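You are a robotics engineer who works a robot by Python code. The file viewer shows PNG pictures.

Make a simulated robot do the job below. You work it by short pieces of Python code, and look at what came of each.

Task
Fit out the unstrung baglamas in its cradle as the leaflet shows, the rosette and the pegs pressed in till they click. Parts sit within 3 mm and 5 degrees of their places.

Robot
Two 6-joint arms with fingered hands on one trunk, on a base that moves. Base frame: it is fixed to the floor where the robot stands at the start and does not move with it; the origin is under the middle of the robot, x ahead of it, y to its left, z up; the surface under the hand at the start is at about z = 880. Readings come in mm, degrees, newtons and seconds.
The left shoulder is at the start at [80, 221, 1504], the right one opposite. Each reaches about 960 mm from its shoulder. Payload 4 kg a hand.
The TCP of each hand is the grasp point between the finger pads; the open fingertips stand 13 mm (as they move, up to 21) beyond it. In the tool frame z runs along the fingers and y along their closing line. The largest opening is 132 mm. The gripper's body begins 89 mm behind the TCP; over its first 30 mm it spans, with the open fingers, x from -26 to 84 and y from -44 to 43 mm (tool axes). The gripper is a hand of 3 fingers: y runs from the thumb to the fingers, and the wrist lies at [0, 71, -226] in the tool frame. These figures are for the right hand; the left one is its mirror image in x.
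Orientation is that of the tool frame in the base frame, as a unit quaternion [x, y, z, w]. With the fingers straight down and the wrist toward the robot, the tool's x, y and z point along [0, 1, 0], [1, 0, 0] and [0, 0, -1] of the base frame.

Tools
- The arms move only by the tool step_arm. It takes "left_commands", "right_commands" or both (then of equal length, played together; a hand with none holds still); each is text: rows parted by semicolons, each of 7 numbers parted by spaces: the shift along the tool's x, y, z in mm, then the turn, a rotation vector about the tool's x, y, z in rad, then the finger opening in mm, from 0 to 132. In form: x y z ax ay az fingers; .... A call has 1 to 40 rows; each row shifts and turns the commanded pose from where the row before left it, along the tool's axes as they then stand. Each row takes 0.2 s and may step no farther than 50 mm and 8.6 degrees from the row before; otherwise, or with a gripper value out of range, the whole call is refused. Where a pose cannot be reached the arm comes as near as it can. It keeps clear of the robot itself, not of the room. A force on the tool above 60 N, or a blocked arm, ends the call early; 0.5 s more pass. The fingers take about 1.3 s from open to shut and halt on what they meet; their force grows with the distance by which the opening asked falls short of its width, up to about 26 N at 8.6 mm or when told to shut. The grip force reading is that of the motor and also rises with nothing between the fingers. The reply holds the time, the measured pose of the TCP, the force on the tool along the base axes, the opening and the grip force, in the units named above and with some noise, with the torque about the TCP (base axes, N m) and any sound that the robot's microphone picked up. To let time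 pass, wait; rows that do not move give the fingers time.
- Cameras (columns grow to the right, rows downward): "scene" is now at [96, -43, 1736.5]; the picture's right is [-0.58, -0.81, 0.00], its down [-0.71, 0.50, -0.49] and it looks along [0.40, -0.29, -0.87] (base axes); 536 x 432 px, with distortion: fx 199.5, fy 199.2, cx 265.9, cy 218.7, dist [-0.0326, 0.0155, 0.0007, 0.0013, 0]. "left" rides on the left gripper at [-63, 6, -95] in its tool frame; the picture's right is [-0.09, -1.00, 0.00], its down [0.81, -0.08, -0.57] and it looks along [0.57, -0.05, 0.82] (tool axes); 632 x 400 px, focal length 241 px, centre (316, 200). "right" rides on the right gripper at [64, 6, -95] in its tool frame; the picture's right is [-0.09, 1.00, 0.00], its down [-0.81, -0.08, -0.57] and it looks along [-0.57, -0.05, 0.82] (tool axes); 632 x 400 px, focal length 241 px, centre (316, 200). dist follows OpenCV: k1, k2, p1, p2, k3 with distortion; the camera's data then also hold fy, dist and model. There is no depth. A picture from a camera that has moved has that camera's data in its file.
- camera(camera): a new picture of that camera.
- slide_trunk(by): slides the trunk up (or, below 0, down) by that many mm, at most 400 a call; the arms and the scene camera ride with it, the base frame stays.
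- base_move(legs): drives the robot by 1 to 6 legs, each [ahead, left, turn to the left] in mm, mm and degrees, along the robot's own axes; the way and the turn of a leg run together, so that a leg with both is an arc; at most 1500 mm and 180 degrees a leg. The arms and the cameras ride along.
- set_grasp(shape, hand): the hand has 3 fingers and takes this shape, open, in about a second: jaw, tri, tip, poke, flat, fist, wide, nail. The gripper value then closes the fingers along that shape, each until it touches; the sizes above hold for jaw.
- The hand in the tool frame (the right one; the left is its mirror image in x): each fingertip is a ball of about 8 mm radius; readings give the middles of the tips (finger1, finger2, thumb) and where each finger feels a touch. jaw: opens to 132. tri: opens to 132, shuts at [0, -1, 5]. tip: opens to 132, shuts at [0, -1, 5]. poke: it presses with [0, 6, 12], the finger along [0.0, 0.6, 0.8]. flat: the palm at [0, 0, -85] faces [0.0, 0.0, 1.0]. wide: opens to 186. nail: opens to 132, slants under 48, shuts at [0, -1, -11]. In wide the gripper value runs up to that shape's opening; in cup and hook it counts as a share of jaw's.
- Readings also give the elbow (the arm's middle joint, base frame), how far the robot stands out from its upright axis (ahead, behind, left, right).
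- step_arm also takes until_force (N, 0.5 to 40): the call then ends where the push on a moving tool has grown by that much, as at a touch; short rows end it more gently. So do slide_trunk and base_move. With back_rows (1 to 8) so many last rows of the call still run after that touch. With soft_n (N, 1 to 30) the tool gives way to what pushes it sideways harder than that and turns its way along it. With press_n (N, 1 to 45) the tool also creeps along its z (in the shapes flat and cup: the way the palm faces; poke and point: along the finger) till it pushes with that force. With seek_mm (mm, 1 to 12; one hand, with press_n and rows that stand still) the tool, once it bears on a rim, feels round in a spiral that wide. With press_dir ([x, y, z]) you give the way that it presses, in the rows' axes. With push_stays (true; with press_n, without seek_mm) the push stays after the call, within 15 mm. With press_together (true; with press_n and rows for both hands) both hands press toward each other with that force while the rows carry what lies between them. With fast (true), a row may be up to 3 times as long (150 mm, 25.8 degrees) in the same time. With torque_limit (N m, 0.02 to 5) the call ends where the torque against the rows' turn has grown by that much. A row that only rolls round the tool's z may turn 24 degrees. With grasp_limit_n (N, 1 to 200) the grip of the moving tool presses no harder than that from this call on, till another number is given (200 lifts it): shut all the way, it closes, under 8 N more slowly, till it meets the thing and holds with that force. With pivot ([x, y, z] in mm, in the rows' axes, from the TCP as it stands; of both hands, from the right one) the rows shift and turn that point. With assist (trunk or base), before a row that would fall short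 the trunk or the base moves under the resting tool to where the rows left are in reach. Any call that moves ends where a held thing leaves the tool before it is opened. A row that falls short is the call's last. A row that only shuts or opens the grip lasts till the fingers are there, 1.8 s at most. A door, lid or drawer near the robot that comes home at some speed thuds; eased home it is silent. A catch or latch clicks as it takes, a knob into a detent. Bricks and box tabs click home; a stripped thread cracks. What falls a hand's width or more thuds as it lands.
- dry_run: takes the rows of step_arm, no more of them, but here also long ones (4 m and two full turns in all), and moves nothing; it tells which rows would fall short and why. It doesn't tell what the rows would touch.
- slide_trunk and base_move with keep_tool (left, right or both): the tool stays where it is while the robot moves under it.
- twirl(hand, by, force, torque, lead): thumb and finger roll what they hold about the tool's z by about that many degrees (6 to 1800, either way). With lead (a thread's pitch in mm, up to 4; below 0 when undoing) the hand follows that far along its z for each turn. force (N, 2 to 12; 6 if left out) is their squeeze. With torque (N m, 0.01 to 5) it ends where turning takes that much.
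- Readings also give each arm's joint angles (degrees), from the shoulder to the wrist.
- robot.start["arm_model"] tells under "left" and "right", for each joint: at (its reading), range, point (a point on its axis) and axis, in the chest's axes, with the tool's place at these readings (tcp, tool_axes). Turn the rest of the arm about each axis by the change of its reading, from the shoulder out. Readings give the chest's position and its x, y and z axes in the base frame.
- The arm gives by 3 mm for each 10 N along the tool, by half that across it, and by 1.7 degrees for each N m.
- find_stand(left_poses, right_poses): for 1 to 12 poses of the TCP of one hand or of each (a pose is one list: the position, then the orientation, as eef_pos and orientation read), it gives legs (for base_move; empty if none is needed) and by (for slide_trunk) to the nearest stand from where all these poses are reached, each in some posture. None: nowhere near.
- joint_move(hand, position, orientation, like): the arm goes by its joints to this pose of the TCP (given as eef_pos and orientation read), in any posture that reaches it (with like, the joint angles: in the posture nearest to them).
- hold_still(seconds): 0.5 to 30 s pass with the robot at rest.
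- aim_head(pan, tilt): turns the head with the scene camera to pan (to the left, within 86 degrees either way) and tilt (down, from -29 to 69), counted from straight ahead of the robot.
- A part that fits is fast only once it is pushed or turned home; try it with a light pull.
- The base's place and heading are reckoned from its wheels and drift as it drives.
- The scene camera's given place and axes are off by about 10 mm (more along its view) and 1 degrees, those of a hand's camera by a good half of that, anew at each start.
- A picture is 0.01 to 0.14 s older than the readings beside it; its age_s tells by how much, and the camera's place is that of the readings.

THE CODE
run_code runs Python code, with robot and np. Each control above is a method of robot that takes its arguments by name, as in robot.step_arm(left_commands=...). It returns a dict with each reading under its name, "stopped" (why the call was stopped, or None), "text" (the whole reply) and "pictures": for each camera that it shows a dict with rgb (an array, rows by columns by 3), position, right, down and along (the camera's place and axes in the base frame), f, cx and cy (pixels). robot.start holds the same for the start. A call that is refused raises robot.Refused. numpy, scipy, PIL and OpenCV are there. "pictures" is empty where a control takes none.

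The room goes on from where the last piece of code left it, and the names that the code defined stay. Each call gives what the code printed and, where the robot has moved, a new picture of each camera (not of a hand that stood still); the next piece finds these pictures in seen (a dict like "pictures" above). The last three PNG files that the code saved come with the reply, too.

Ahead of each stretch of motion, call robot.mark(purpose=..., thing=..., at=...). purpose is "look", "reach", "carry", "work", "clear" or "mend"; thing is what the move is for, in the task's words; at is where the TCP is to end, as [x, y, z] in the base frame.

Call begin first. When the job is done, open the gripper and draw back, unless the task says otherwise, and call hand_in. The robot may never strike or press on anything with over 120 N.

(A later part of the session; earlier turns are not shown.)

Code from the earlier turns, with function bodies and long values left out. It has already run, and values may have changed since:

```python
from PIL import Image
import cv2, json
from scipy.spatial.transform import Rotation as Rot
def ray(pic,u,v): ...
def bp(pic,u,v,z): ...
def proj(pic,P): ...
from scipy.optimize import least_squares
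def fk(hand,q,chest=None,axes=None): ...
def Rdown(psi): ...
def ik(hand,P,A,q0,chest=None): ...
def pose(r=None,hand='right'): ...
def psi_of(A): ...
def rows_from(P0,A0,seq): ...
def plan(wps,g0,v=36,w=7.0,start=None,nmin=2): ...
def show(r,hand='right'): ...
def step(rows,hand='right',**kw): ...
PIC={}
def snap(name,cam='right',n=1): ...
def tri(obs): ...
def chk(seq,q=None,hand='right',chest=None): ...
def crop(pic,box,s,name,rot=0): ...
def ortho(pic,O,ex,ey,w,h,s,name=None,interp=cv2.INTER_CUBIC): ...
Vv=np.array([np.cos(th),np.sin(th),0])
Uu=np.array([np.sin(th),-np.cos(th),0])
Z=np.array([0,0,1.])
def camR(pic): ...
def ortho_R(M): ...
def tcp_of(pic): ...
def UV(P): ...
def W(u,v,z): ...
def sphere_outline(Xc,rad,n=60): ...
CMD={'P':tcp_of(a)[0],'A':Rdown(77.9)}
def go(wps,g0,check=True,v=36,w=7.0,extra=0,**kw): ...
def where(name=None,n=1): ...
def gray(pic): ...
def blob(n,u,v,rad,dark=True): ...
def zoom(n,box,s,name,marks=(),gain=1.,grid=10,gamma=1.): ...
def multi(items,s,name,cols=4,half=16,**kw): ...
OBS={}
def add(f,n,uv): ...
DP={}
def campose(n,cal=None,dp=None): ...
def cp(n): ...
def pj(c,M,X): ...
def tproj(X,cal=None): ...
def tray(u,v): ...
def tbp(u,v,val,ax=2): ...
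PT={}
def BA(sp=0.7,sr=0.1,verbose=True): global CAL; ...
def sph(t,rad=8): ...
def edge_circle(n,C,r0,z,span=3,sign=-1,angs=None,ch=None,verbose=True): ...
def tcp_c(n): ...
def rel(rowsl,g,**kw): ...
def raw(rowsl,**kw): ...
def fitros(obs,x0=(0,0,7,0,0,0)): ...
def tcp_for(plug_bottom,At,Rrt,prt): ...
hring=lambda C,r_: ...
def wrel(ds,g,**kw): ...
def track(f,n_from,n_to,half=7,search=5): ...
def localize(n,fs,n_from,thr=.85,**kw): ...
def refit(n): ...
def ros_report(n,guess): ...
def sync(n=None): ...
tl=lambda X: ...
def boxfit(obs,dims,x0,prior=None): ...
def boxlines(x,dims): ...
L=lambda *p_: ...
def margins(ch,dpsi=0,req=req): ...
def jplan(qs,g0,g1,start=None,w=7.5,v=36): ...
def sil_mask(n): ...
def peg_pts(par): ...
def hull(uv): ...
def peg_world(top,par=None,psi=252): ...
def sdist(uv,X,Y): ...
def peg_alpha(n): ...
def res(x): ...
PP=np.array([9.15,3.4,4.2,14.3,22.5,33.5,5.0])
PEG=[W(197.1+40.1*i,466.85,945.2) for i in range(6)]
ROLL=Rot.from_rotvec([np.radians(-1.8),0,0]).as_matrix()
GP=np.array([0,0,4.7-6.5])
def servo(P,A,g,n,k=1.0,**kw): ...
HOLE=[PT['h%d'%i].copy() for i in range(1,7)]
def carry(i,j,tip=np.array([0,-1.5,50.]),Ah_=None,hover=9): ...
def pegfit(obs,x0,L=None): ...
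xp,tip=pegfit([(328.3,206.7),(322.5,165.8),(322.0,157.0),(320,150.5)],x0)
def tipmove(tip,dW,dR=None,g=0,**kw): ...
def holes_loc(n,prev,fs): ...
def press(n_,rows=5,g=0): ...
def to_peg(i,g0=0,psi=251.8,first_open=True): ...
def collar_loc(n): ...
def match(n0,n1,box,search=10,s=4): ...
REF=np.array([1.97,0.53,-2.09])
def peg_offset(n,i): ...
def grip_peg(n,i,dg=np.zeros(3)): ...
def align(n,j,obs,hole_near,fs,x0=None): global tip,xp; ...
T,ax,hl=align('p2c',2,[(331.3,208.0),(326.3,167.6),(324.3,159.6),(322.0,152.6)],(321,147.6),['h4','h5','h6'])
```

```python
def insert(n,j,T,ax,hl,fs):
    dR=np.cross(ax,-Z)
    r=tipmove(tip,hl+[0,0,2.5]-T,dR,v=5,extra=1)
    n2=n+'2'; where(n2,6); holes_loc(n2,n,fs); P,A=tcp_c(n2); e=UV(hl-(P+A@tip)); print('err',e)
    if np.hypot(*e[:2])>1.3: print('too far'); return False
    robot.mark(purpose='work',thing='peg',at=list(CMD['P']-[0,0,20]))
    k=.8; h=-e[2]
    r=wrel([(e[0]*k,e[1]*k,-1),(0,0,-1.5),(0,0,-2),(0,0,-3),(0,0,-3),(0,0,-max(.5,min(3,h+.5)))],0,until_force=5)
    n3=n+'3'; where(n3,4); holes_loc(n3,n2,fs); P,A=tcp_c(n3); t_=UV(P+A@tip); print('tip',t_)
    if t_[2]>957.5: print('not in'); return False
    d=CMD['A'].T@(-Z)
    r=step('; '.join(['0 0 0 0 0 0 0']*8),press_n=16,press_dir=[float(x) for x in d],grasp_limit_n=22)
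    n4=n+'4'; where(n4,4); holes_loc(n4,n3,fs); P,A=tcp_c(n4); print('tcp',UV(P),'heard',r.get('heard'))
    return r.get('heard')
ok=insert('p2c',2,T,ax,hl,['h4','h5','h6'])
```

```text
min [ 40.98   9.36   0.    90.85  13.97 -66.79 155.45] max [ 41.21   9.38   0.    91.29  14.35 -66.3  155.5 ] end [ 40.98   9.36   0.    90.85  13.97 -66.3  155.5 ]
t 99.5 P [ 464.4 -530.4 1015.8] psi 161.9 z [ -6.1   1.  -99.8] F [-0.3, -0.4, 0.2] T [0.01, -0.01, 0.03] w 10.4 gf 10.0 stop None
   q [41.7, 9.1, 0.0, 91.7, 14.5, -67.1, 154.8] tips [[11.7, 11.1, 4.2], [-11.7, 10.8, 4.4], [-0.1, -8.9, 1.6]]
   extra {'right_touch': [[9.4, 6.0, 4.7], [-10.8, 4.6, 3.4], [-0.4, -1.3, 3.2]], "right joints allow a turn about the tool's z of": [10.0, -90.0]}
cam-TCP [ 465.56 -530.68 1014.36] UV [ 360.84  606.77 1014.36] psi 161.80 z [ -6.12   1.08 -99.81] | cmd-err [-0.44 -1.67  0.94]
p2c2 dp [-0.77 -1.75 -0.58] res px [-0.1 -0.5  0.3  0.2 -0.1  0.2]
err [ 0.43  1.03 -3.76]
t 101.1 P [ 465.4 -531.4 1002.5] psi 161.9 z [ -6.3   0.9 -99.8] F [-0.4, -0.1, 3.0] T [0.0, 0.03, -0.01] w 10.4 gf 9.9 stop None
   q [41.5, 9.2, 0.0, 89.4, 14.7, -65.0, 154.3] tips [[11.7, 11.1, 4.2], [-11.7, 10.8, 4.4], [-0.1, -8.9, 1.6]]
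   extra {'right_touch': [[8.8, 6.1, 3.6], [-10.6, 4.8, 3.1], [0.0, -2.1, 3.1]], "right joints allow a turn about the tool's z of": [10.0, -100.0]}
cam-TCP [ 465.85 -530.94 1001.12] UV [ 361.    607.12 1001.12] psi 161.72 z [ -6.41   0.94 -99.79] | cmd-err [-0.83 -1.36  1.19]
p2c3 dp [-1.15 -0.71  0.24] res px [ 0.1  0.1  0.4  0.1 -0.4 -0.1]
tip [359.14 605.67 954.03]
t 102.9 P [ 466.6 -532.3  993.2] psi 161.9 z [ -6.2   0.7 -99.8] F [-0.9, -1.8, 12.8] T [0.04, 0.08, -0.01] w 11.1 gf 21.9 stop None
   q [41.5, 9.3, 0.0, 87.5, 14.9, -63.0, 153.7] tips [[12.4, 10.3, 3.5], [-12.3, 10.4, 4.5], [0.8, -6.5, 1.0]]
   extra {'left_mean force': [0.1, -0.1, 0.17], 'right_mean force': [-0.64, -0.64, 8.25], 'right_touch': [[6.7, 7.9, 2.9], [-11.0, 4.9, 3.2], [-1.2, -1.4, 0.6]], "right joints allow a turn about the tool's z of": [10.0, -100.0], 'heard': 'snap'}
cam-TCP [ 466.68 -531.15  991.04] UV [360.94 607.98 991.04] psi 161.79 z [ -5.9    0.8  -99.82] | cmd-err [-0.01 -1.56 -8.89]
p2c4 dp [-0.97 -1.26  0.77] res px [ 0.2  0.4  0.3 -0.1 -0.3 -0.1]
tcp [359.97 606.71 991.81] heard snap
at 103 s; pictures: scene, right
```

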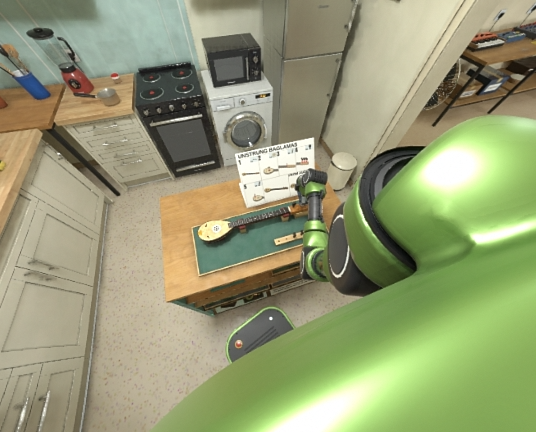

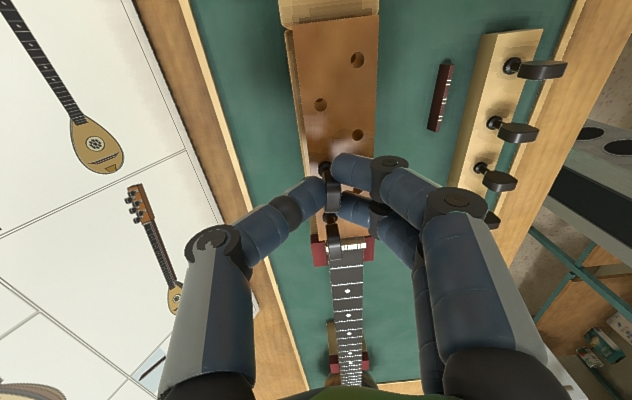

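```python
def release(F,g=17):
    up=CMD['A'].T@Z*F*0.28
    robot.mark(purpose='clear',thing='peg',at=list(CMD['P']+[0,0,20]))
    r=step(f'{up[0]:.2f} {up[1]:.2f} {up[2]:.2f} 0 0 0 0; 0 0 0 0 0 0 {g}')
    P,A=tcp_of(snap('_')); print('after release',UV(P)); CMD['P']=np.r_[(CMD['P'][:2]+P[:2])/2,P[2]]
release(12.8)
r=to_peg(2)
b=where('p3a',6)
X=peg_offset('p3a',2)
```

```text
t 104.9 P [ 466.5 -532.3  989.9] psi 161.9 z [ -6.4   1.  -99.8] F [1.4, -1.4, -0.7] T [0.01, 0.0, 0.0] w 17.4 gf 0.0 stop None
   q [41.5, 9.0, 0.0, 87.6, 14.9, -63.0, 153.8] tips [[11.9, 13.0, 3.2], [-12.9, 13.4, 3.9], [0.8, -10.5, 1.1]]
   extra {'right_touch': [None, None, [-0.9, -2.5, 1.3]], "right joints allow a turn about the tool's z of": [10.0, -100.0]}
after release [360.42 607.96 988.09]
min [  40.91   -4.88    0.     88.61   13.85 -107.13   69.62] max [ 44.81   9.46   0.   104.3   38.6  -64.22 155.81] end [  43.74   -3.09    0.     93.41   35.42 -105.73   69.62]
t 108.9 P [ 356.3 -408.   944.1] psi -108.2 z [ -1.1  -3.1 -99.9] F [-0.2, -0.2, -1.0] T [0.02, 0.02, 0.02] w 17.9 gf 0.1 stop None
   q [44.5, -3.7, 0.0, 94.3, 35.3, -106.3, 69.2] tips [[12.5, 15.8, 4.4], [-11.4, 16.3, 4.9], [0.4, -17.8, 3.9]]
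   extra {'left_mean force': [0.37, 0.01, -0.2], 'right_mean force': [-0.05, 0.01, -0.55], "right joints allow a turn about the tool's z of": [100.0, -10.0]}
cam-TCP [ 355.52 -407.2   942.58] UV [277.41 463.95 942.58] psi -108.15 z [ -1.24  -3.14 -99.94] | cmd-err [-2.77  0.84 -0.82]
peg top in tool [ 2.43 -1.1  -2.63] score 0.98 by pose [ 2.89 -0.03 -2.63]
at 109 s; pictures: scene, right
```

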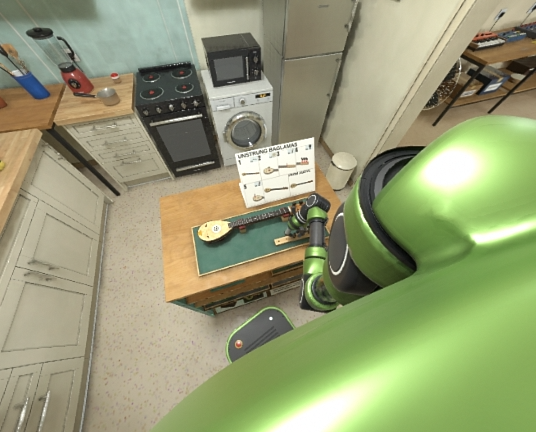

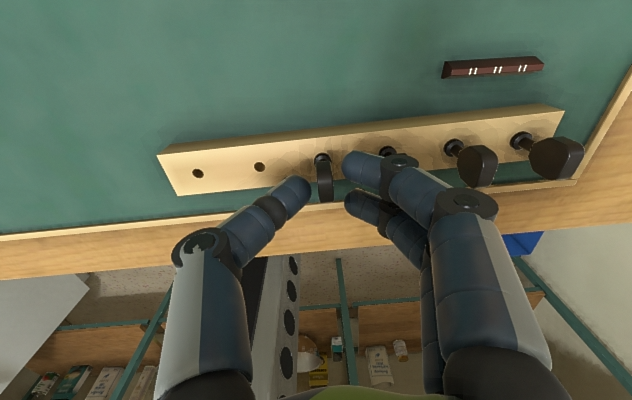

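```python
r=grip_peg('p3a',2)
b=where('p3b',4)
t_=r.get('right_touch'); assert t_ and all(x is not None for x in t_)
Ah=Rdown(161.6)@Rot.from_rotvec([np.radians(-3.3),0,0]).as_matrix()
r=carry(2,4,tip=np.array([1.0,-2.5,47.3]),hover=8)
b=where('p3c',8)
DP['p3c']=np.r_[W(-1.2,-1.0,0),0,0,0]
zoom('p3c',(300,130,350,215),14,'a.png',[pj(*campose('p3c'),hring(HOLE[4],3.2))],gain=1.3,grid=5)
```

```text
peg top in tool [ 2.43 -1.1  -2.63] score 0.98 by pose [ 2.89 -0.03 -2.63]
t 111.0 P [ 360.3 -407.5  945.4] psi -108.3 z [ -1.1  -3.1 -99.9] F [0.0, -0.1, -0.5] T [-0.05, 0.06, -0.01] w 6.5 gf 10.4 stop None
   q [44.0, -3.3, 0.0, 94.2, 35.5, -106.3, 69.7] tips [[12.2, 10.8, 4.5], [-11.6, 8.8, 4.7], [-0.3, -10.2, 2.8]]
   extra {'left_mean force': [0.18, -0.41, -0.18], 'right_mean force': [0.06, -0.21, 0.41], 'right_touch': [[7.0, 7.0, 5.1], [-10.2, 2.4, 3.5], [-1.0, -3.9, 2.9]], "right joints allow a turn about the tool's z of": [100.0, -10.0]}
cam-TCP [ 361.13 -407.92  943.88] UV [276.36 469.51 943.88] psi -108.28 z [ -1.18  -2.98 -99.95] | cmd-err [ 0.29  0.13 -0.33]
min [  43.53   -4.06    0.     88.58   17.15 -107.69   70.9 ] max [ 47.02  11.74   0.   105.3   38.9  -67.7  150.97] end [ 45.55  11.74   0.    88.58  17.15 -67.7  150.97]
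t 114.7 P [ 452.  -564.8 1019.6] psi 161.6 z [ -5.3   1.9 -99.8] F [-0.5, -0.1, 0.7] T [0.0, 0.0, 0.02] w 5.7 gf 9.2 stop None
   q [46.2, 11.3, 0.0, 89.4, 17.7, -68.2, 150.5] tips [[12.2, 7.2, 3.6], [-11.9, 8.1, 4.2], [-0.5, -8.5, 2.6]]
   extra {'left_mean force': [-0.19, 0.85, 0.43], 'right_mean force': [-0.31, -0.31, -0.65], 'right_touch': [[6.0, 6.1, 3.7], [-9.2, 3.5, 3.7], [-3.1, -3.0, 2.8]], "right joints allow a turn about the tool's z of": [10.0, -90.0]}
cam-TCP [ 451.93 -563.66 1017.3 ] UV [ 396.42  603.99 1017.3 ] psi 161.52 z [ -5.35   2.09 -99.84] | cmd-err [-1.34  0.07 -0.77]
at 115 s; pictures: scene, right, a.png
```

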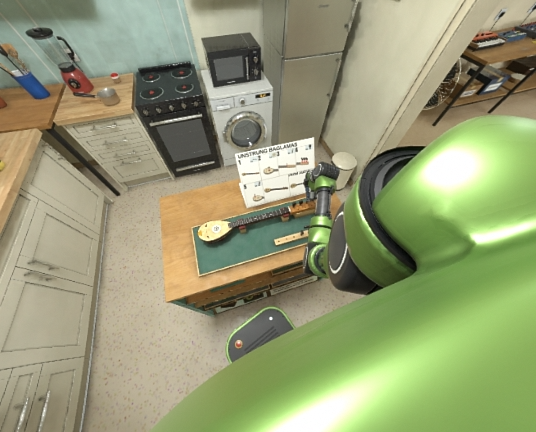

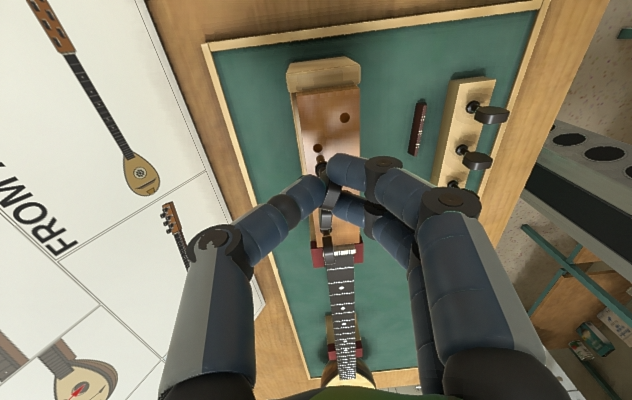

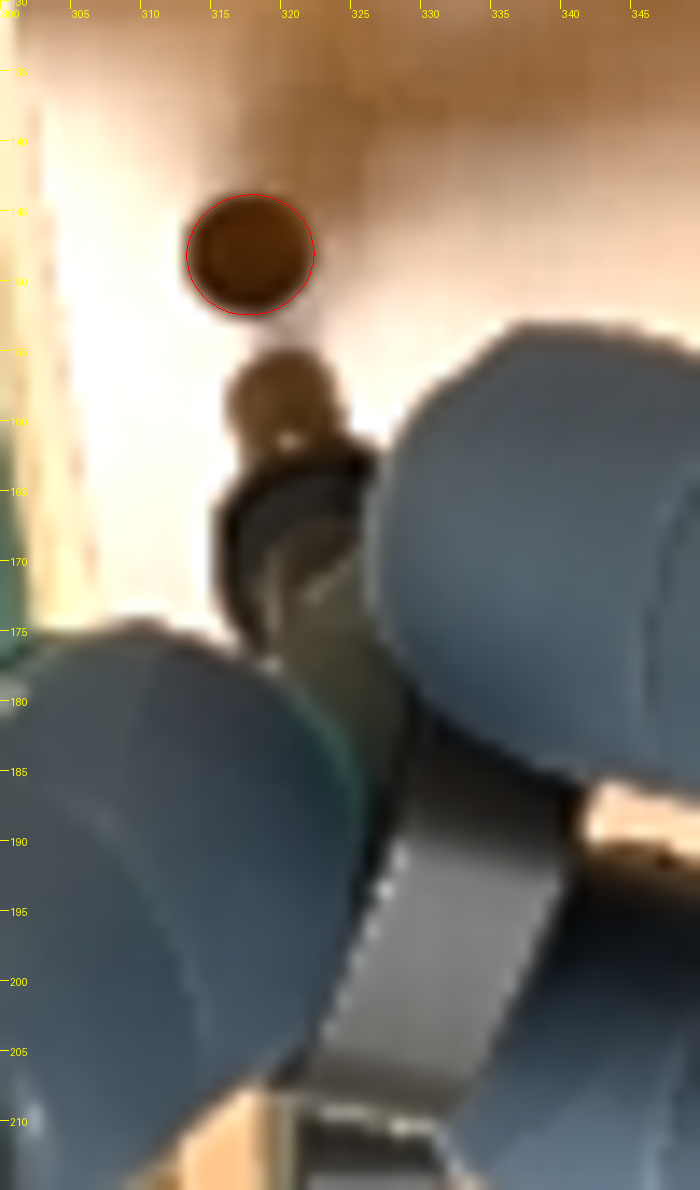

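```python
def pegfit2(obs,x0,sig=(2,3,.6,.1,.05,.5)):
    def res(x):
        Rm=Rot.from_rotvec(x[3:6]).as_matrix()
        M=[Rm@[-7.4,0,.8],Rm@[9.15,0,14.3],Rm@[0,0,35]+[5,0,0],Rm@[0,0,50.2]+[2.6,0,0],Rm@[4.9,0,0]]
        k=[i for i,o in enumerate(obs) if o is not None]
        uv=tproj(np.array(M)[k]+x[:3])
        return np.r_[((uv-np.array([obs[i] for i in k]))/.35).ravel(),(x-x0)/sig]
    s=least_squares(res,np.array(x0,float)); x=s.x; tip=Rot.from_rotvec(x[3:6]).apply([0,0,50.2])+x[:3]
    print('top',x[:3],'rot',np.degrees(x[3:6]),'tip',tip,'res',np.round(s.fun[:-6]*.35,1)); return x,tip
pegfit2([(331.3,208.0),(326.3,167.6),(324.3,159.6),(322.0,152.6),(330.8,189)],np.array([0,0,-2.5,.05,0,0]))
xp,tip=pegfit2([(326.3,209.7),None,(323.0,161.3),(320.2,154.7),(334.7,191.7)],np.array([-2,0,-2.3,.05,0,.35]))
add('h5','p3c',blob('p3c',317.8,148,5.6)); add('h6','p3c',blob('p3c',344.5,118,8)); refit('p3c')
P,A=tcp_c('p3c'); ax=A@Rot.from_rotvec(xp[3:6]).apply([0,0,1.]); T=P+A@tip; hl=bp(cp('p3c'),*OBS['h5']['p3c'],962.7)
print('tip',UV(T),'axis',UV(ax*100),'hole',UV(hl))
f=lambda X:tproj(Rot.from_rotvec(xp[3:]).apply(X)+xp[:3])
zoom('p3c',(300,140,350,215),14,'a.png',[hull(f(x)) for x in peg_pts(PP)],gain=1.5,grid=5)
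```

```text
top [-0.77  1.19 -3.03] rot [ 4.06 -0.36  0.41] tip [-1.07 -2.37 47.04] res [ 0.2 -0.4  0.6  0.7 -0.4 -0.5  0.1  0.2 -0.5 -0.1]
top [-2.8   1.34 -2.43] rot [ 5.69 -0.93 24.17] tip [-2.56 -3.66 47.52] res [ 0.1 -0.1 -0.3 -0.   0.2  0.   0.   0.1]
p3c dp [-0.77 -0.73  0.71] res px [ 0.2  0.5 -0.1 -0.4]
tip [392.94 604.2  970.36] axis [  0.2    4.22 -99.91] hole [397.33 605.14 962.7 ]
at 115 s; pictures: a.png
```

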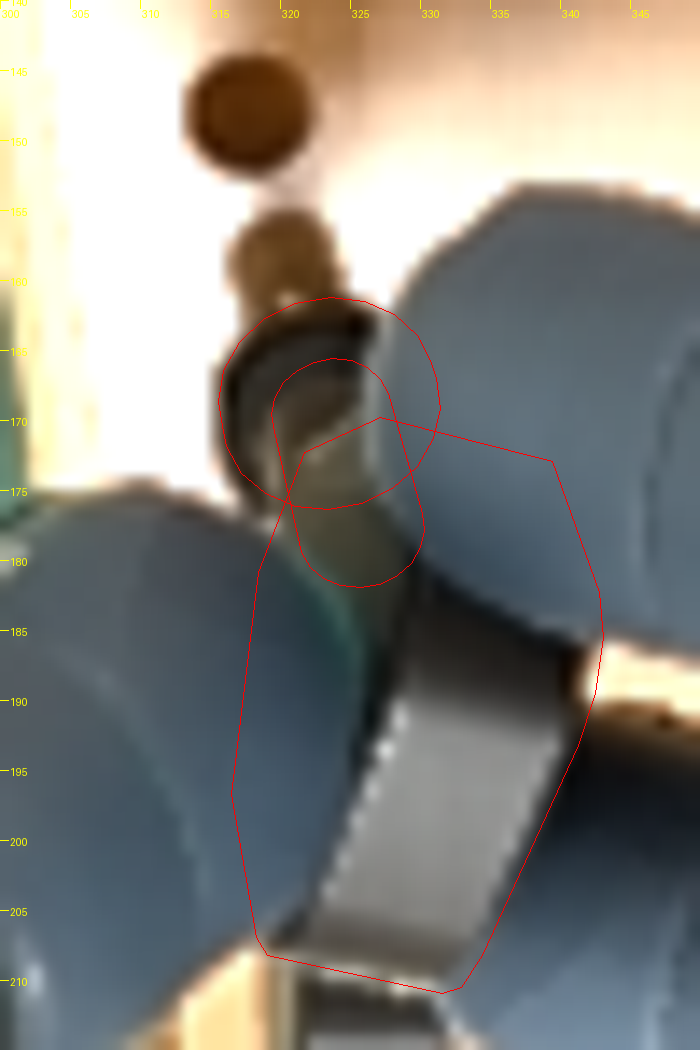

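```python
def anchor(n,items):
    """make points seen in picture n into local features; items: name,(u,v),z"""
    for f,uv,z in items:
        OBS[f]={n:tuple(uv)}; PT[f]=bp(cp(n),*uv,z)
def loc2(n,prev,blobs,tracks):
    DP[n]=DP[prev].copy()
    for f in blobs: add(f,n,blob(n,*pj(*campose(n),PT[f])[0],8))
    refit(n)
    for f in tracks:
        src=list(OBS[f])[0]; uv,sc=track(f,src,n,half=6,search=3)
        if sc>.8: add(f,n,uv)
    refit(n)
anchor('p3c',[('eNR',pj(*campose('p3c'),PT['hdNR'])[0],962.6),('eFR',pj(*campose('p3c'),PT['hdFR'])[0],962.6)])
def insert2(n,T,ax,hl,blobs,tracks,stop=True):
    r=tipmove(tip,hl+[0,0,2.5]-T,np.cross(ax,-Z),v=4,extra=2)
    n2=n+'2'; where(n2,6); loc2(n2,n,blobs,tracks); P,A=tcp_c(n2); e=UV(hl-(P+A@tip)); print('err',e)
    if np.hypot(*e[:2])>1.3: print('too far'); return False
    robot.mark(purpose='work',thing='peg',at=list(CMD['P']-[0,0,20]))
    k=.7; h=-e[2]
    r=wrel([(e[0]*k,e[1]*k,-1),(0,0,-1.5),(0,0,-2),(0,0,-3),(0,0,-3),(0,0,-max(.5,min(3,h)))],0,until_force=5)
    n3=n+'3'; where(n3,4); loc2(n3,n2,blobs,tracks); P,A=tcp_c(n3); t_=UV(P+A@tip); print('tip',t_)
    return t_[2]<957.5
ok=insert2('p3c',T,ax,hl,['h6'],['eNR','eFR']); print(ok)
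```

```text
min [ 45.42  12.03   0.    85.28  16.04 -68.56 150.95] max [ 45.57  13.72   0.    87.98  16.96 -67.82 151.2 ] end [ 45.42  13.72   0.    85.28  16.04 -68.56 151.2 ]
t 116.0 P [ 452.8 -571.4 1013. ] psi 161.8 z [ -9.7   3.6 -99.5] F [0.7, -1.0, 0.1] T [0.0, -0.01, 0.01] w 5.7 gf 8.9 stop None
   q [46.0, 13.5, 0.0, 86.0, 16.5, -69.2, 150.7] tips [[12.2, 7.2, 3.6], [-11.9, 8.1, 4.2], [-0.5, -8.5, 2.6]]
   extra {'left_mean force': [0.05, -0.13, -0.14], 'right_mean force': [0.01, 0.24, -0.17], 'right_touch': [[6.2, 6.2, 4.2], [-9.8, 2.8, 3.5], [-3.0, -3.8, 3.5]], "right joints allow a turn about the tool's z of": [10.0, -90.0]}
cam-TCP [ 452.6  -569.93 1012.17] UV [ 402.18  606.57 1012.17] psi 161.63 z [ -9.56   3.63 -99.48] | cmd-err [-2.09 -1.03 -0.73]
p3c2 dp [-0.78 -0.04  0.29] res px [0.  0.1]
p3c2 dp [-1.91 -0.88 -1.1 ] res px [-0.9 -0.8  0.2  0.2  0.7  0.6]
err [-0.14  0.65 -0.74]
t 117.6 P [ 453.8 -571.8 1003.3] psi 161.8 z [ -9.7   3.6 -99.5] F [0.3, -0.5, 2.5] T [0.0, 0.04, 0.01] w 5.6 gf 10.4 stop None
   q [46.0, 13.5, 0.0, 84.3, 16.6, -67.6, 150.3] tips [[12.2, 7.2, 3.6], [-11.9, 8.1, 4.2], [-0.5, -8.5, 2.6]]
   extra {'right_touch': [[6.0, 4.8, 4.8], [-9.0, 3.0, 4.2], [-3.3, -3.1, 2.8]], "right joints allow a turn about the tool's z of": [10.0, -100.0]}
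cam-TCP [ 453.45 -569.46 1002.9 ] UV [ 401.46  607.23 1002.9 ] psi 161.62 z [ -9.52   3.5  -99.48] | cmd-err [-1.7  -0.51  1.23]
p3c3 dp [-0.47 -0.05  0.19] res px [0.  0.1]
p3c3 dp [-1.77 -1.1  -1.89] res px [-1.  -0.6  1.   0.6]
tip [396.95 604.98 953.37]
True
at 118 s; pictures: scene, right
```

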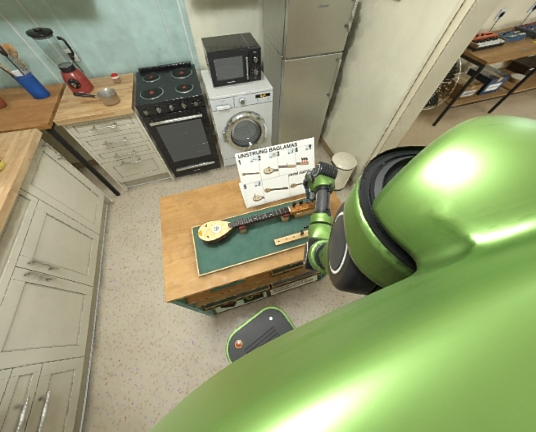

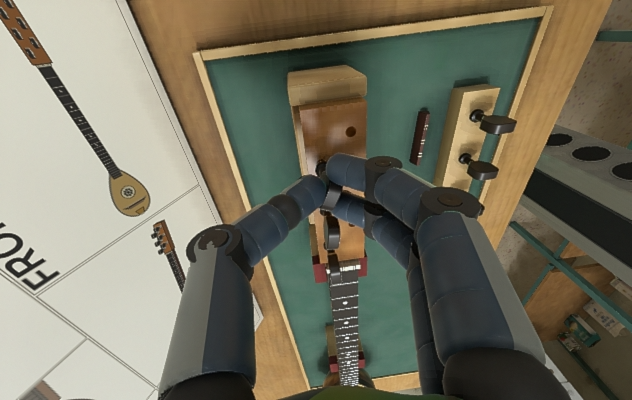

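```python
robot.mark(purpose='mend',thing='peg',at=list(CMD['P']))
A1=Rdown(161.6)@Rot.from_rotvec([np.radians(-3),0,0]).as_matrix()
P,A=tcp_of(PIC['p3c3']); A1=CMD['A']@A.T@A1
top=xp[:3]
P1=CMD['P']+CMD['A']@top+[0,0,-1.5]-A1@GP
rows,seq=plan([(P1,A1,21)],21,v=3,w=2,start=(CMD['P'],CMD['A']))
r=step('0 0 0 0 0 0 15; 0 0 0 0 0 0 21; 0 0 0 0 0 0 21; '+rows+'; 0 0 0 0 0 0 21; 0 0 0 0 0 0 21'); CMD['P'],CMD['A']=P1,A1
b=where('p3d',8); loc2('p3d','p3c',['h6'],[])
P,A=tcp_c('p3d'); print('hole in tool',A.T@(hl-P))
zoom('p3d',(290,140,360,230),12,'a.png',gain=1.5,grid=5)
```

```text
t 120.2 P [ 452.9 -566.7 1001.5] psi 161.7 z [ -5.    2.1 -99.9] F [0.7, -0.1, 0.8] T [0.02, 0.03, 0.01] w 21.3 gf 0.1 stop None
   q [46.4, 11.3, 0.0, 86.3, 18.4, -65.3, 149.2] tips [[11.8, 18.0, 4.5], [-11.9, 18.2, 4.5], [0.2, -18.8, 4.3]]
   extra {'left_mean force': [0.08, -0.35, -0.18], 'right_mean force': [-0.03, -0.39, 0.06], "right joints allow a turn about the tool's z of": [10.0, -100.0]}
cam-TCP [ 452.31 -565.36 1000.5 ] UV [ 397.92  604.87 1000.5 ] psi 161.63 z [ -5.06   2.15 -99.85] | cmd-err [-2.61  0.58 -0.42]
p3d dp [-1.4  -0.26  0.54] res px [0.  0.2]
p3d dp [-1.4  -0.26  0.54] res px [0.  0.2]
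hole in tool [ 0.99 -2.64 38.25]
at 120 s; pictures: scene, right, a.png
```

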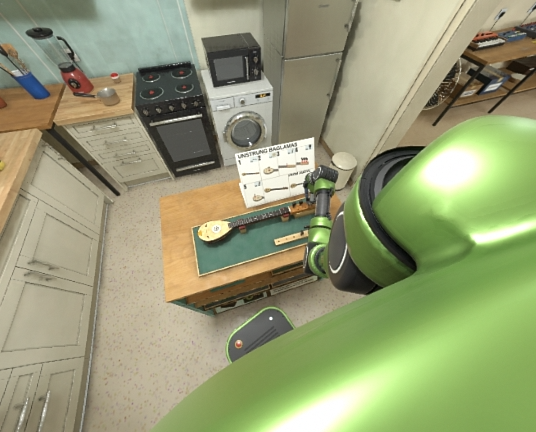

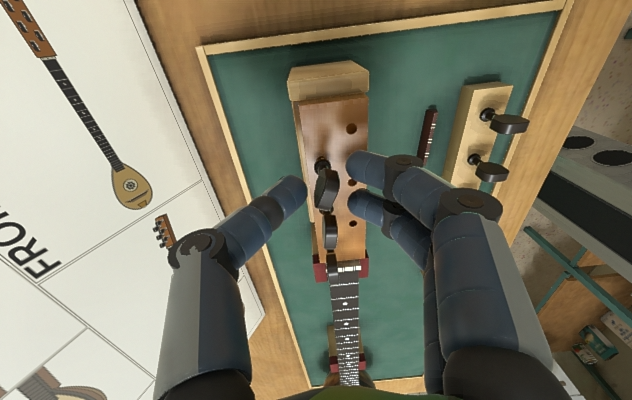

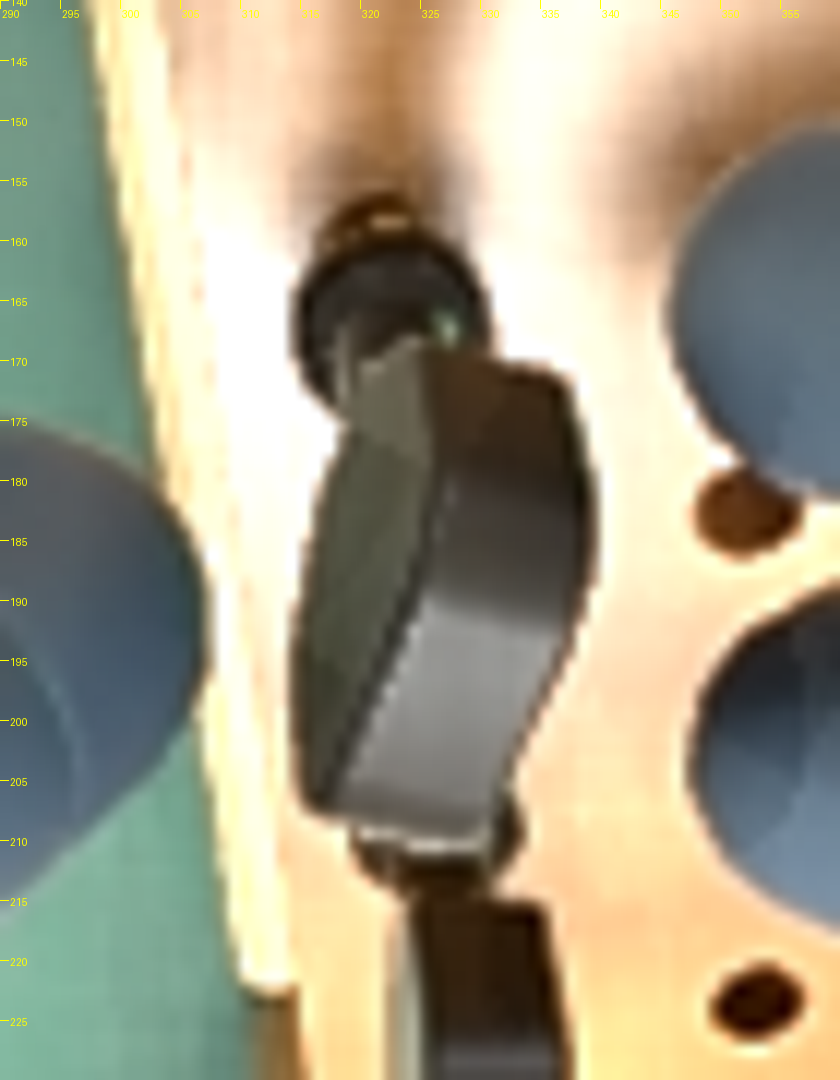

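```python
xp,tip=pegfit2([(323.5,209.7),(331,169.8),(322.5,159.3),None,(331.2,191.7)],np.array([-1,0,-3.5,.05,0,.4]),sig=(2,3,1.2,.1,.04,.5))
e=xp[:3]-GP-[0.5,0,0]; e[1]*=.7; print(e)
r=raw([tuple(e*.65)+(0,0,0,18),tuple(e*.35)+(0,0,0,14),(0,0,0,0,0,0,9),(0,0,0,0,0,0,0),(0,0,0,0,0,0,0)],grasp_limit_n=12)
b=where('p3e',8); loc2('p3e','p3d',['h6'],[])
zoom('p3e',(290,140,360,230),12,'a.png',gain=1.5,grid=5)
```

```text
top [-0.88 -0.32 -4.8 ] rot [ 3.15  0.65 22.04] tip [ 0.2  -2.91 45.32] res [ 0.1 -0.3  0.   0.4 -0.  -0.1 -0.1 -0.1]
[-1.38 -0.23 -3.  ]
t 122.4 P [ 455.  -566.8 1003.8] psi 161.7 z [ -5.    2.1 -99.9] F [0.4, -0.6, 0.0] T [0.0, 0.01, 0.01] w 10.8 gf 8.4 stop None
   q [46.0, 11.3, 0.0, 86.8, 18.1, -65.6, 149.8] tips [[12.0, 11.9, 4.9], [-12.6, 10.1, 2.7], [0.0, -10.2, 1.6]]
   extra {'left_mean force': [0.38, 0.03, 0.08], 'right_mean force': [-0.32, -0.39, -0.1], 'right_touch': [[7.9, 7.0, 4.8], [-9.8, 3.4, 3.0], [-2.4, -4.7, 2.6]], "right joints allow a turn about the tool's z of": [10.0, -100.0]}
cam-TCP [ 454.63 -564.28 1002.39] UV [ 396.17  606.75 1002.39] psi 161.63 z [ -5.02   2.12 -99.85] | cmd-err [-1.08  0.46 -1.51]
p3e dp [-2.03 -1.13  0.86] res px [0.2 0.2]
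p3e dp [-2.03 -1.13  0.86] res px [0.2 0.2]
at 122 s; pictures: scene, right, a.png
```

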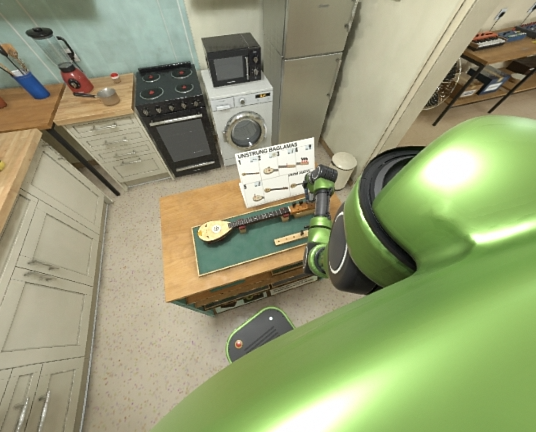

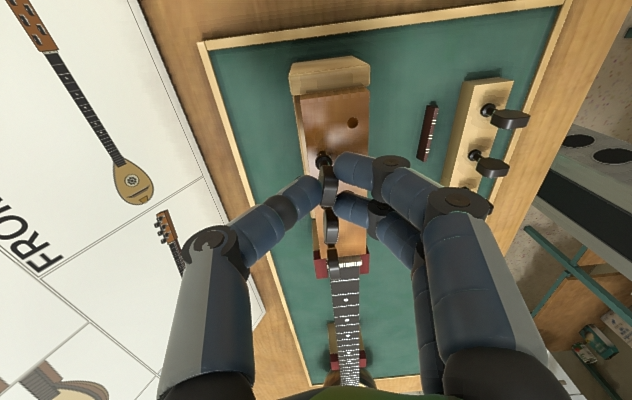

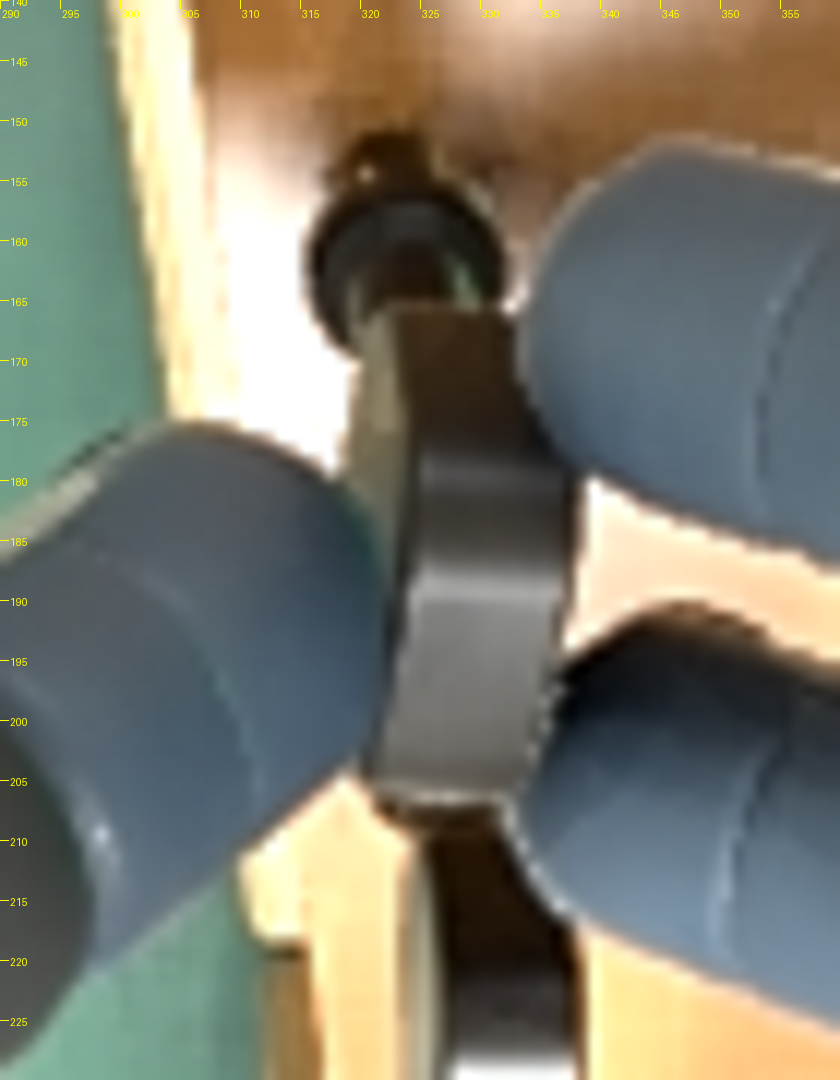

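```python
def top_yaw(n,ztop,guess,side=0,half=4.5,show=False):
    """yaw of a peg's flat top from its two long edges, in an ortho view"""
    s=12; im=ortho(cp(n),guess*[1,1,0]+Z*ztop-Uu*14+Vv*10,Uu,-Vv,28,20,s); return im
xp,tip=pegfit2([(326.3,206.2),(327.8,165.7),(323.8,155.0),None,(330.4,188.3)],np.array([0,0,-2.5,.05,0,.2]),sig=(2,3,1.2,.1,.04,.5))
P,A=tcp_c('p3e'); Rp=A@Rot.from_rotvec(xp[3:6]).as_matrix(); yaw=np.degrees(np.arctan2(Rp[:,0]@Vv,Rp[:,0]@Uu)); print('yaw',yaw,'axis',UV(Rp[:,2]*100),'tip',UV(P+A@tip))
mouth=xp[:3]+Rot.from_rotvec(xp[3:6]).apply([0,0,42])
dR=(Rot.from_rotvec(Z*np.radians(-0.4-yaw))*Rot.from_rotvec(np.cross(Rp[:,2],-Z))).as_rotvec()
robot.mark(purpose='work',thing='peg',at=list(CMD['P']-[0,0,10]))
r=tipmove(mouth,np.array([0,0,-1.]),dR,w=4,extra=1)
b=where('p3f',8); loc2('p3f','p3e',['h6'],[])
zoom('p3f',(290,140,360,230),12,'a.png',gain=1.5,grid=5)
P,A=tcp_c('p3f'); Image.fromarray(ortho(cp('p3f'),W(383,616,(P+A@xp[:3])[2]),Uu,-Vv,30,22,30)).save('b.png')
```

```text
top [ 0.27  0.02 -3.42] rot [ 2.44  2.66 10.87] tip [ 2.78 -1.89 46.68] res [ 0.4 -0.1  0.7  0.4 -0.3 -0.1 -0.7 -0.3]
yaw -11.192530466964012 axis [  4.53  -1.7  -99.88] tip [396.69 604.94 956.53]
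min [ 45.87  11.77   0.    83.7   18.89 -69.64 136.91] max [ 48.21  13.19   0.    85.93  27.13 -65.39 148.35] end [ 48.21  13.19   0.    83.7   27.13 -69.64 136.91]
t 123.9 P [ 453.4 -567.1 1003.5] psi 172.6 z [ -2.8   5.3 -99.8] F [0.2, -0.1, 1.2] T [-0.02, 0.03, -0.03] w 8.7 gf 8.1 stop None
   q [48.8, 12.8, 0.0, 84.5, 27.6, -70.4, 136.6] tips [[12.4, 11.7, 5.2], [-11.2, 8.5, 4.0], [0.7, -10.0, 3.5]]
   extra {'right_touch': [[7.8, 6.4, 4.9], [-10.1, 3.4, 2.7], [-0.4, -3.4, 2.9]], "right joints allow a turn about the tool's z of": [30.0, -90.0]}
cam-TCP [ 453.44 -565.76 1002.95] UV [ 397.95  606.08 1002.95] psi 172.52 z [ -2.91   5.29 -99.82] | cmd-err [-0.97  0.45 -0.02]
p3f dp [-0.3  -1.67  0.53] res px [0.2 0.1]
p3f dp [-0.3  -1.67  0.53] res px [0.2 0.1]
at 124 s; pictures: scene, right, a.png, b.png
```

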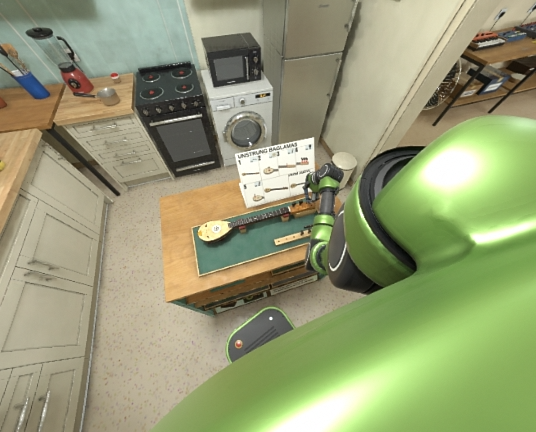

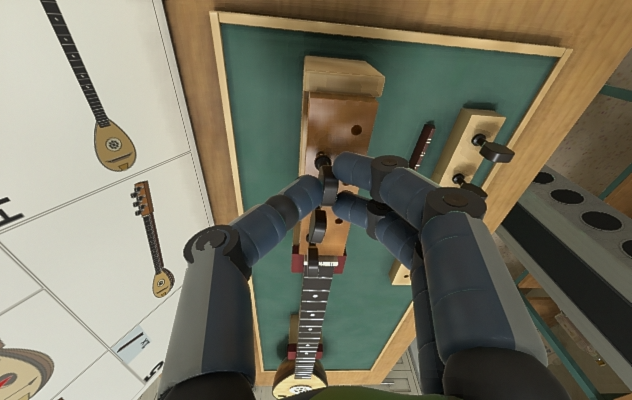

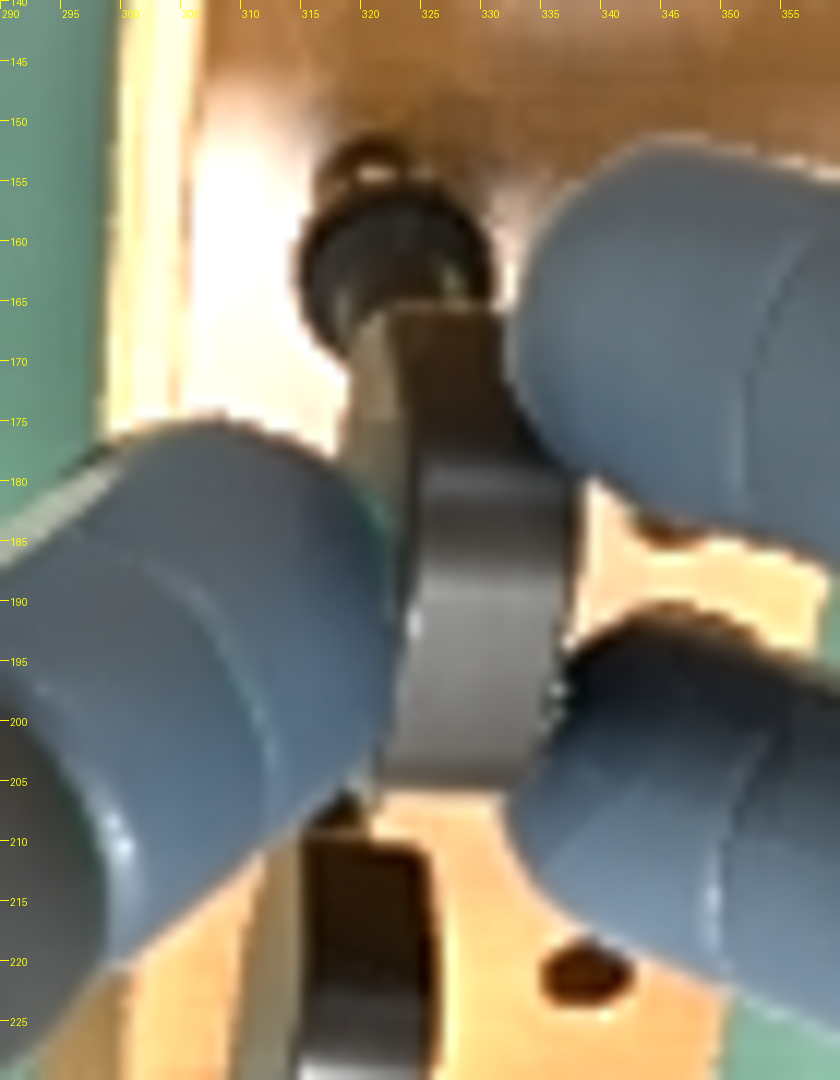

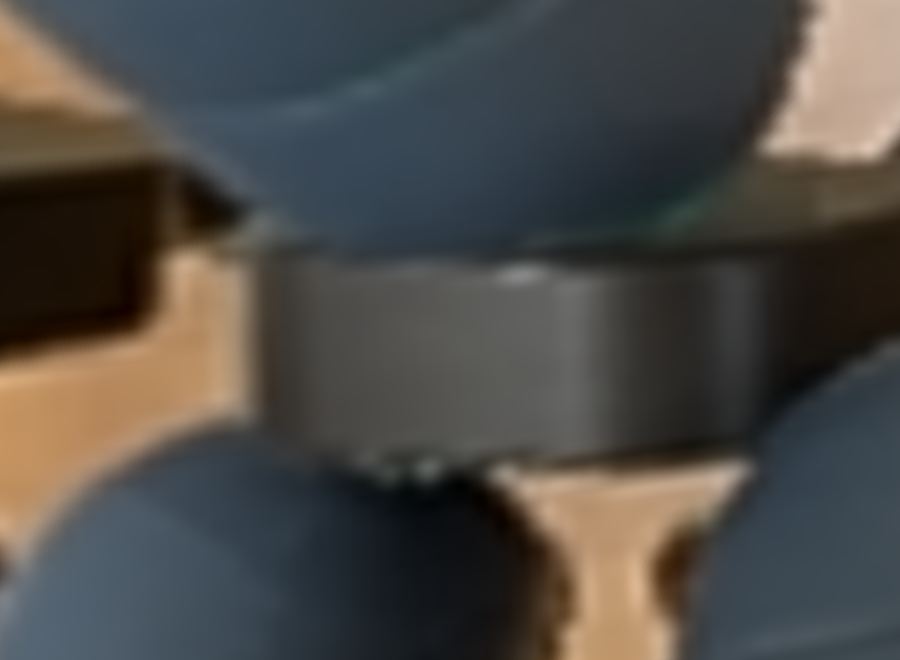

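```python
r=wrel([(0,0,-1.5),(0,0,-1.5),(0,0,-1),(0,0,0),(0,0,0)],0,grasp_limit_n=20)
b=where('p3g',8); loc2('p3g','p3f',['h6'],[])
P,A=tcp_c('p3g'); print(UV(P+A@tip)); Image.fromarray(np.clip(ortho(cp('p3g'),W(383,616,(P+A@xp[:3])[2]),Uu,-Vv,30,22,30)*1.4,0,255).astype(np.uint8)).save('b.png')
```

```text
t 124.9 P [ 454.9 -567.3 1002.5] psi 172.6 z [ -2.9   4.9 -99.8] F [-1.5, -1.1, 4.2] T [-0.04, 0.01, 0.0] w 8.8 gf 19.3 stop None
   q [48.6, 13.1, 0.0, 83.9, 27.6, -70.0, 136.5] tips [[12.1, 11.0, 3.7], [-12.3, 8.9, 3.6], [-0.4, -9.0, 1.4]]
   extra {'left_mean force': [0.15, 0.22, 0.36], 'right_mean force': [-0.63, -0.44, 3.38], 'right_touch': [[6.5, 7.0, 4.6], [-10.5, 2.7, 3.2], [-0.7, -2.8, 2.0]], "right joints allow a turn about the tool's z of": [30.0, -90.0]}
cam-TCP [ 453.99 -565.95  999.83] UV [397.96 606.66 999.83] psi 172.62 z [ -2.84   4.95 -99.84] | cmd-err [-0.42  0.26  0.86]
p3g dp [-1.1  -1.28  0.75] res px [0.1 0.2]
p3g dp [-1.1  -1.28  0.75] res px [0.1 0.2]
[397.45 605.75 953.79]
at 125 s; pictures: scene, b.png
```

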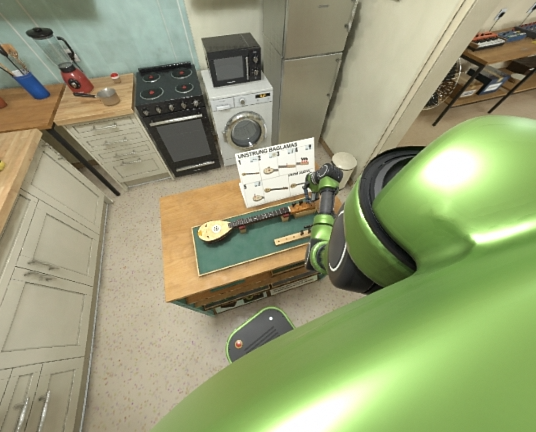

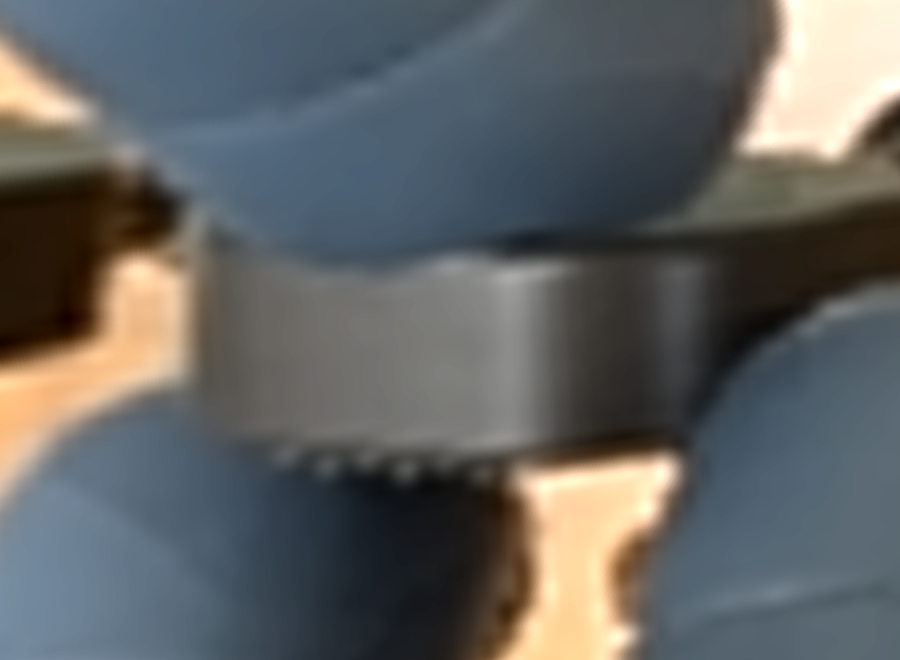

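```python
def press_home(turn=0.,rows=8,F=16):
    d=CMD['A'].T@(-Z); w=CMD['A'].T@Z*np.radians(turn)
    r=step(f'0 0 0 {w[0]:.5f} {w[1]:.5f} {w[2]:.5f} 0; '+'; '.join(['0 0 0 0 0 0 0']*(rows-1)),press_n=F,press_dir=[float(x) for x in d],grasp_limit_n=22)
    CMD['A']=CMD['A']@Rot.from_rotvec(w).as_matrix(); print('HEARD',r.get('heard')); return r
r=press_home(2.0)
b=where('p3h',6)
```

```text
t 127.1 P [ 455.4 -568.   994.2] psi 174.2 z [ -2.7   4.5 -99.9] F [0.3, -1.3, 8.0] T [0.03, 0.01, 0.01] w 8.6 gf 22.3 stop None
   q [48.8, 13.3, 0.0, 82.2, 28.5, -69.3, 134.1] tips [[11.1, 7.5, 2.8], [-12.4, 7.9, 2.6], [0.2, -7.4, 1.2]]
   extra {'left_mean force': [-0.08, -0.05, 0.07], 'right_mean force': [0.08, -1.31, 11.67], 'right_touch': [[6.6, 5.0, 3.2], [-9.7, 3.6, 3.4], [-1.1, -2.0, 2.3]], "right joints allow a turn about the tool's z of": [30.0, -90.0], 'heard': 'snap'}
HEARD snap
cam-TCP [ 454.86 -566.72  993.28] UV [398.42 607.72 993.28] psi 174.09 z [ -2.76   4.62 -99.86] | cmd-err [ 0.44 -0.5  -5.69]
at 127 s; pictures: scene, right
```

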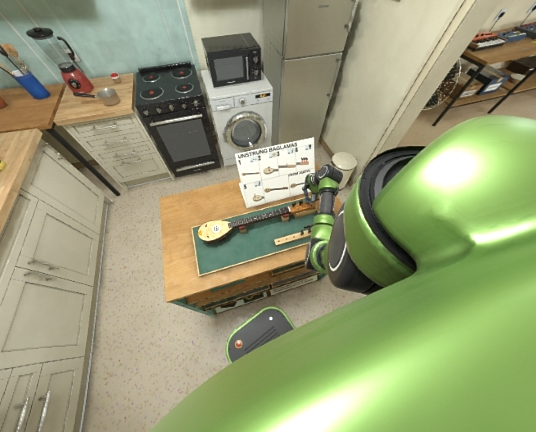

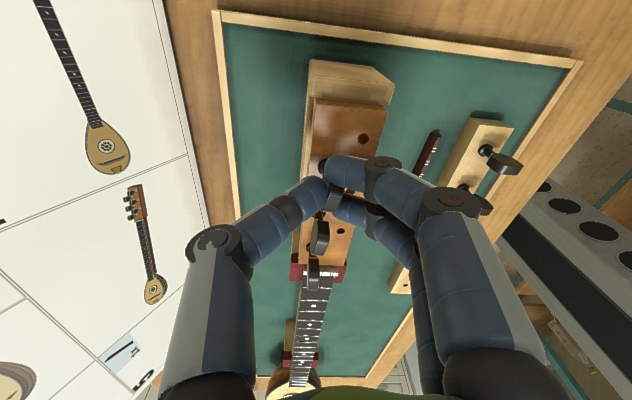

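```python
def release(F,g=17,k=.4):
    up=CMD['A'].T@Z*F*k
    robot.mark(purpose='clear',thing='peg',at=list(CMD['P']+[0,0,20]))
    r=step(f'{up[0]:.2f} {up[1]:.2f} {up[2]:.2f} 0 0 0 0; 0 0 0 0 0 0 {g}; 0 0 0 0 0 0 {g}; 0 0 0 0 0 0 {g}')
    P,A=tcp_of(snap('_')); print('after release',UV(P)); CMD['P']=np.r_[(CMD['P'][:2]+P[:2])/2,P[2]]; return r
r=release(9,g=20)
P=UV(CMD['P'])
r=go([(W(P[0],P[1],1012),CMD['A'],20),(W(P[0]-3,P[1]-8,1026),Rdown(178)@ROLL,18)],20,v=20)
b=where('q1',8); loc2('q1','p3g',['h6','h4'],[])
Image.fromarray(np.clip(ortho(cp('q1'),W(300,622,996.5),Uu,-Vv,120,34,13)*1.4,0,255).astype(np.uint8)).save('b.png')
zoom('q1',(260,90,380,260),7,'a.png',gain=1.3)
```

```text
t 128.8 P [ 453.9 -567.2  993.8] psi 174.0 z [ -3.    4.8 -99.8] F [0.9, -1.4, 0.2] T [-0.01, -0.03, 0.02] w 19.2 gf 0.1 stop None
   q [48.7, 13.1, 0.0, 82.5, 28.4, -69.5, 134.3] tips [[11.5, 14.0, 3.1], [-12.0, 14.1, 4.0], [-0.4, -12.4, 1.4]]
   extra {'left_mean force': [0.16, 0.0, 0.32], 'right_mean force': [0.23, -0.28, 0.07], 'right_touch': [[6.5, 9.1, 3.2], None, None], "right joints allow a turn about the tool's z of": [30.0, -90.0]}
after release [396.67 607.78 991.74]
min [ 47.92  11.7    0.    82.63  27.46 -74.45 133.01] max [ 48.25  13.57   0.    89.59  28.15 -69.95 135.59] end [ 47.92  11.7    0.    89.59  27.46 -74.45 133.01]
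t 130.2 P [ 447.9 -561.  1027.2] psi 178.0 z [ -3.7   0.3 -99.9] F [-0.7, -0.1, 0.1] T [0.01, 0.01, 0.0] w 17.4 gf 0.1 stop None
   q [48.3, 11.4, 0.0, 90.4, 27.5, -75.3, 133.0] tips [[12.8, 17.6, 4.2], [-12.1, 17.2, 6.2], [-0.1, -18.2, 4.2]]
   extra {"right joints allow a turn about the tool's z of": [30.0, -70.0]}
cam-TCP [ 447.61 -559.78 1026.48] UV [ 394.06  598.68 1026.48] psi 178.01 z [ -3.56   0.17 -99.94] | cmd-err [-0.64  0.54  0.48]
q1 dp [-0.22 -0.56  0.04] res px [ 0.2 -0.  -0.1  0.1]
q1 dp [-0.22 -0.56  0.04] res px [ 0.2 -0.  -0.1  0.1]
at 130 s; pictures: scene, right, b.png, a.png
```

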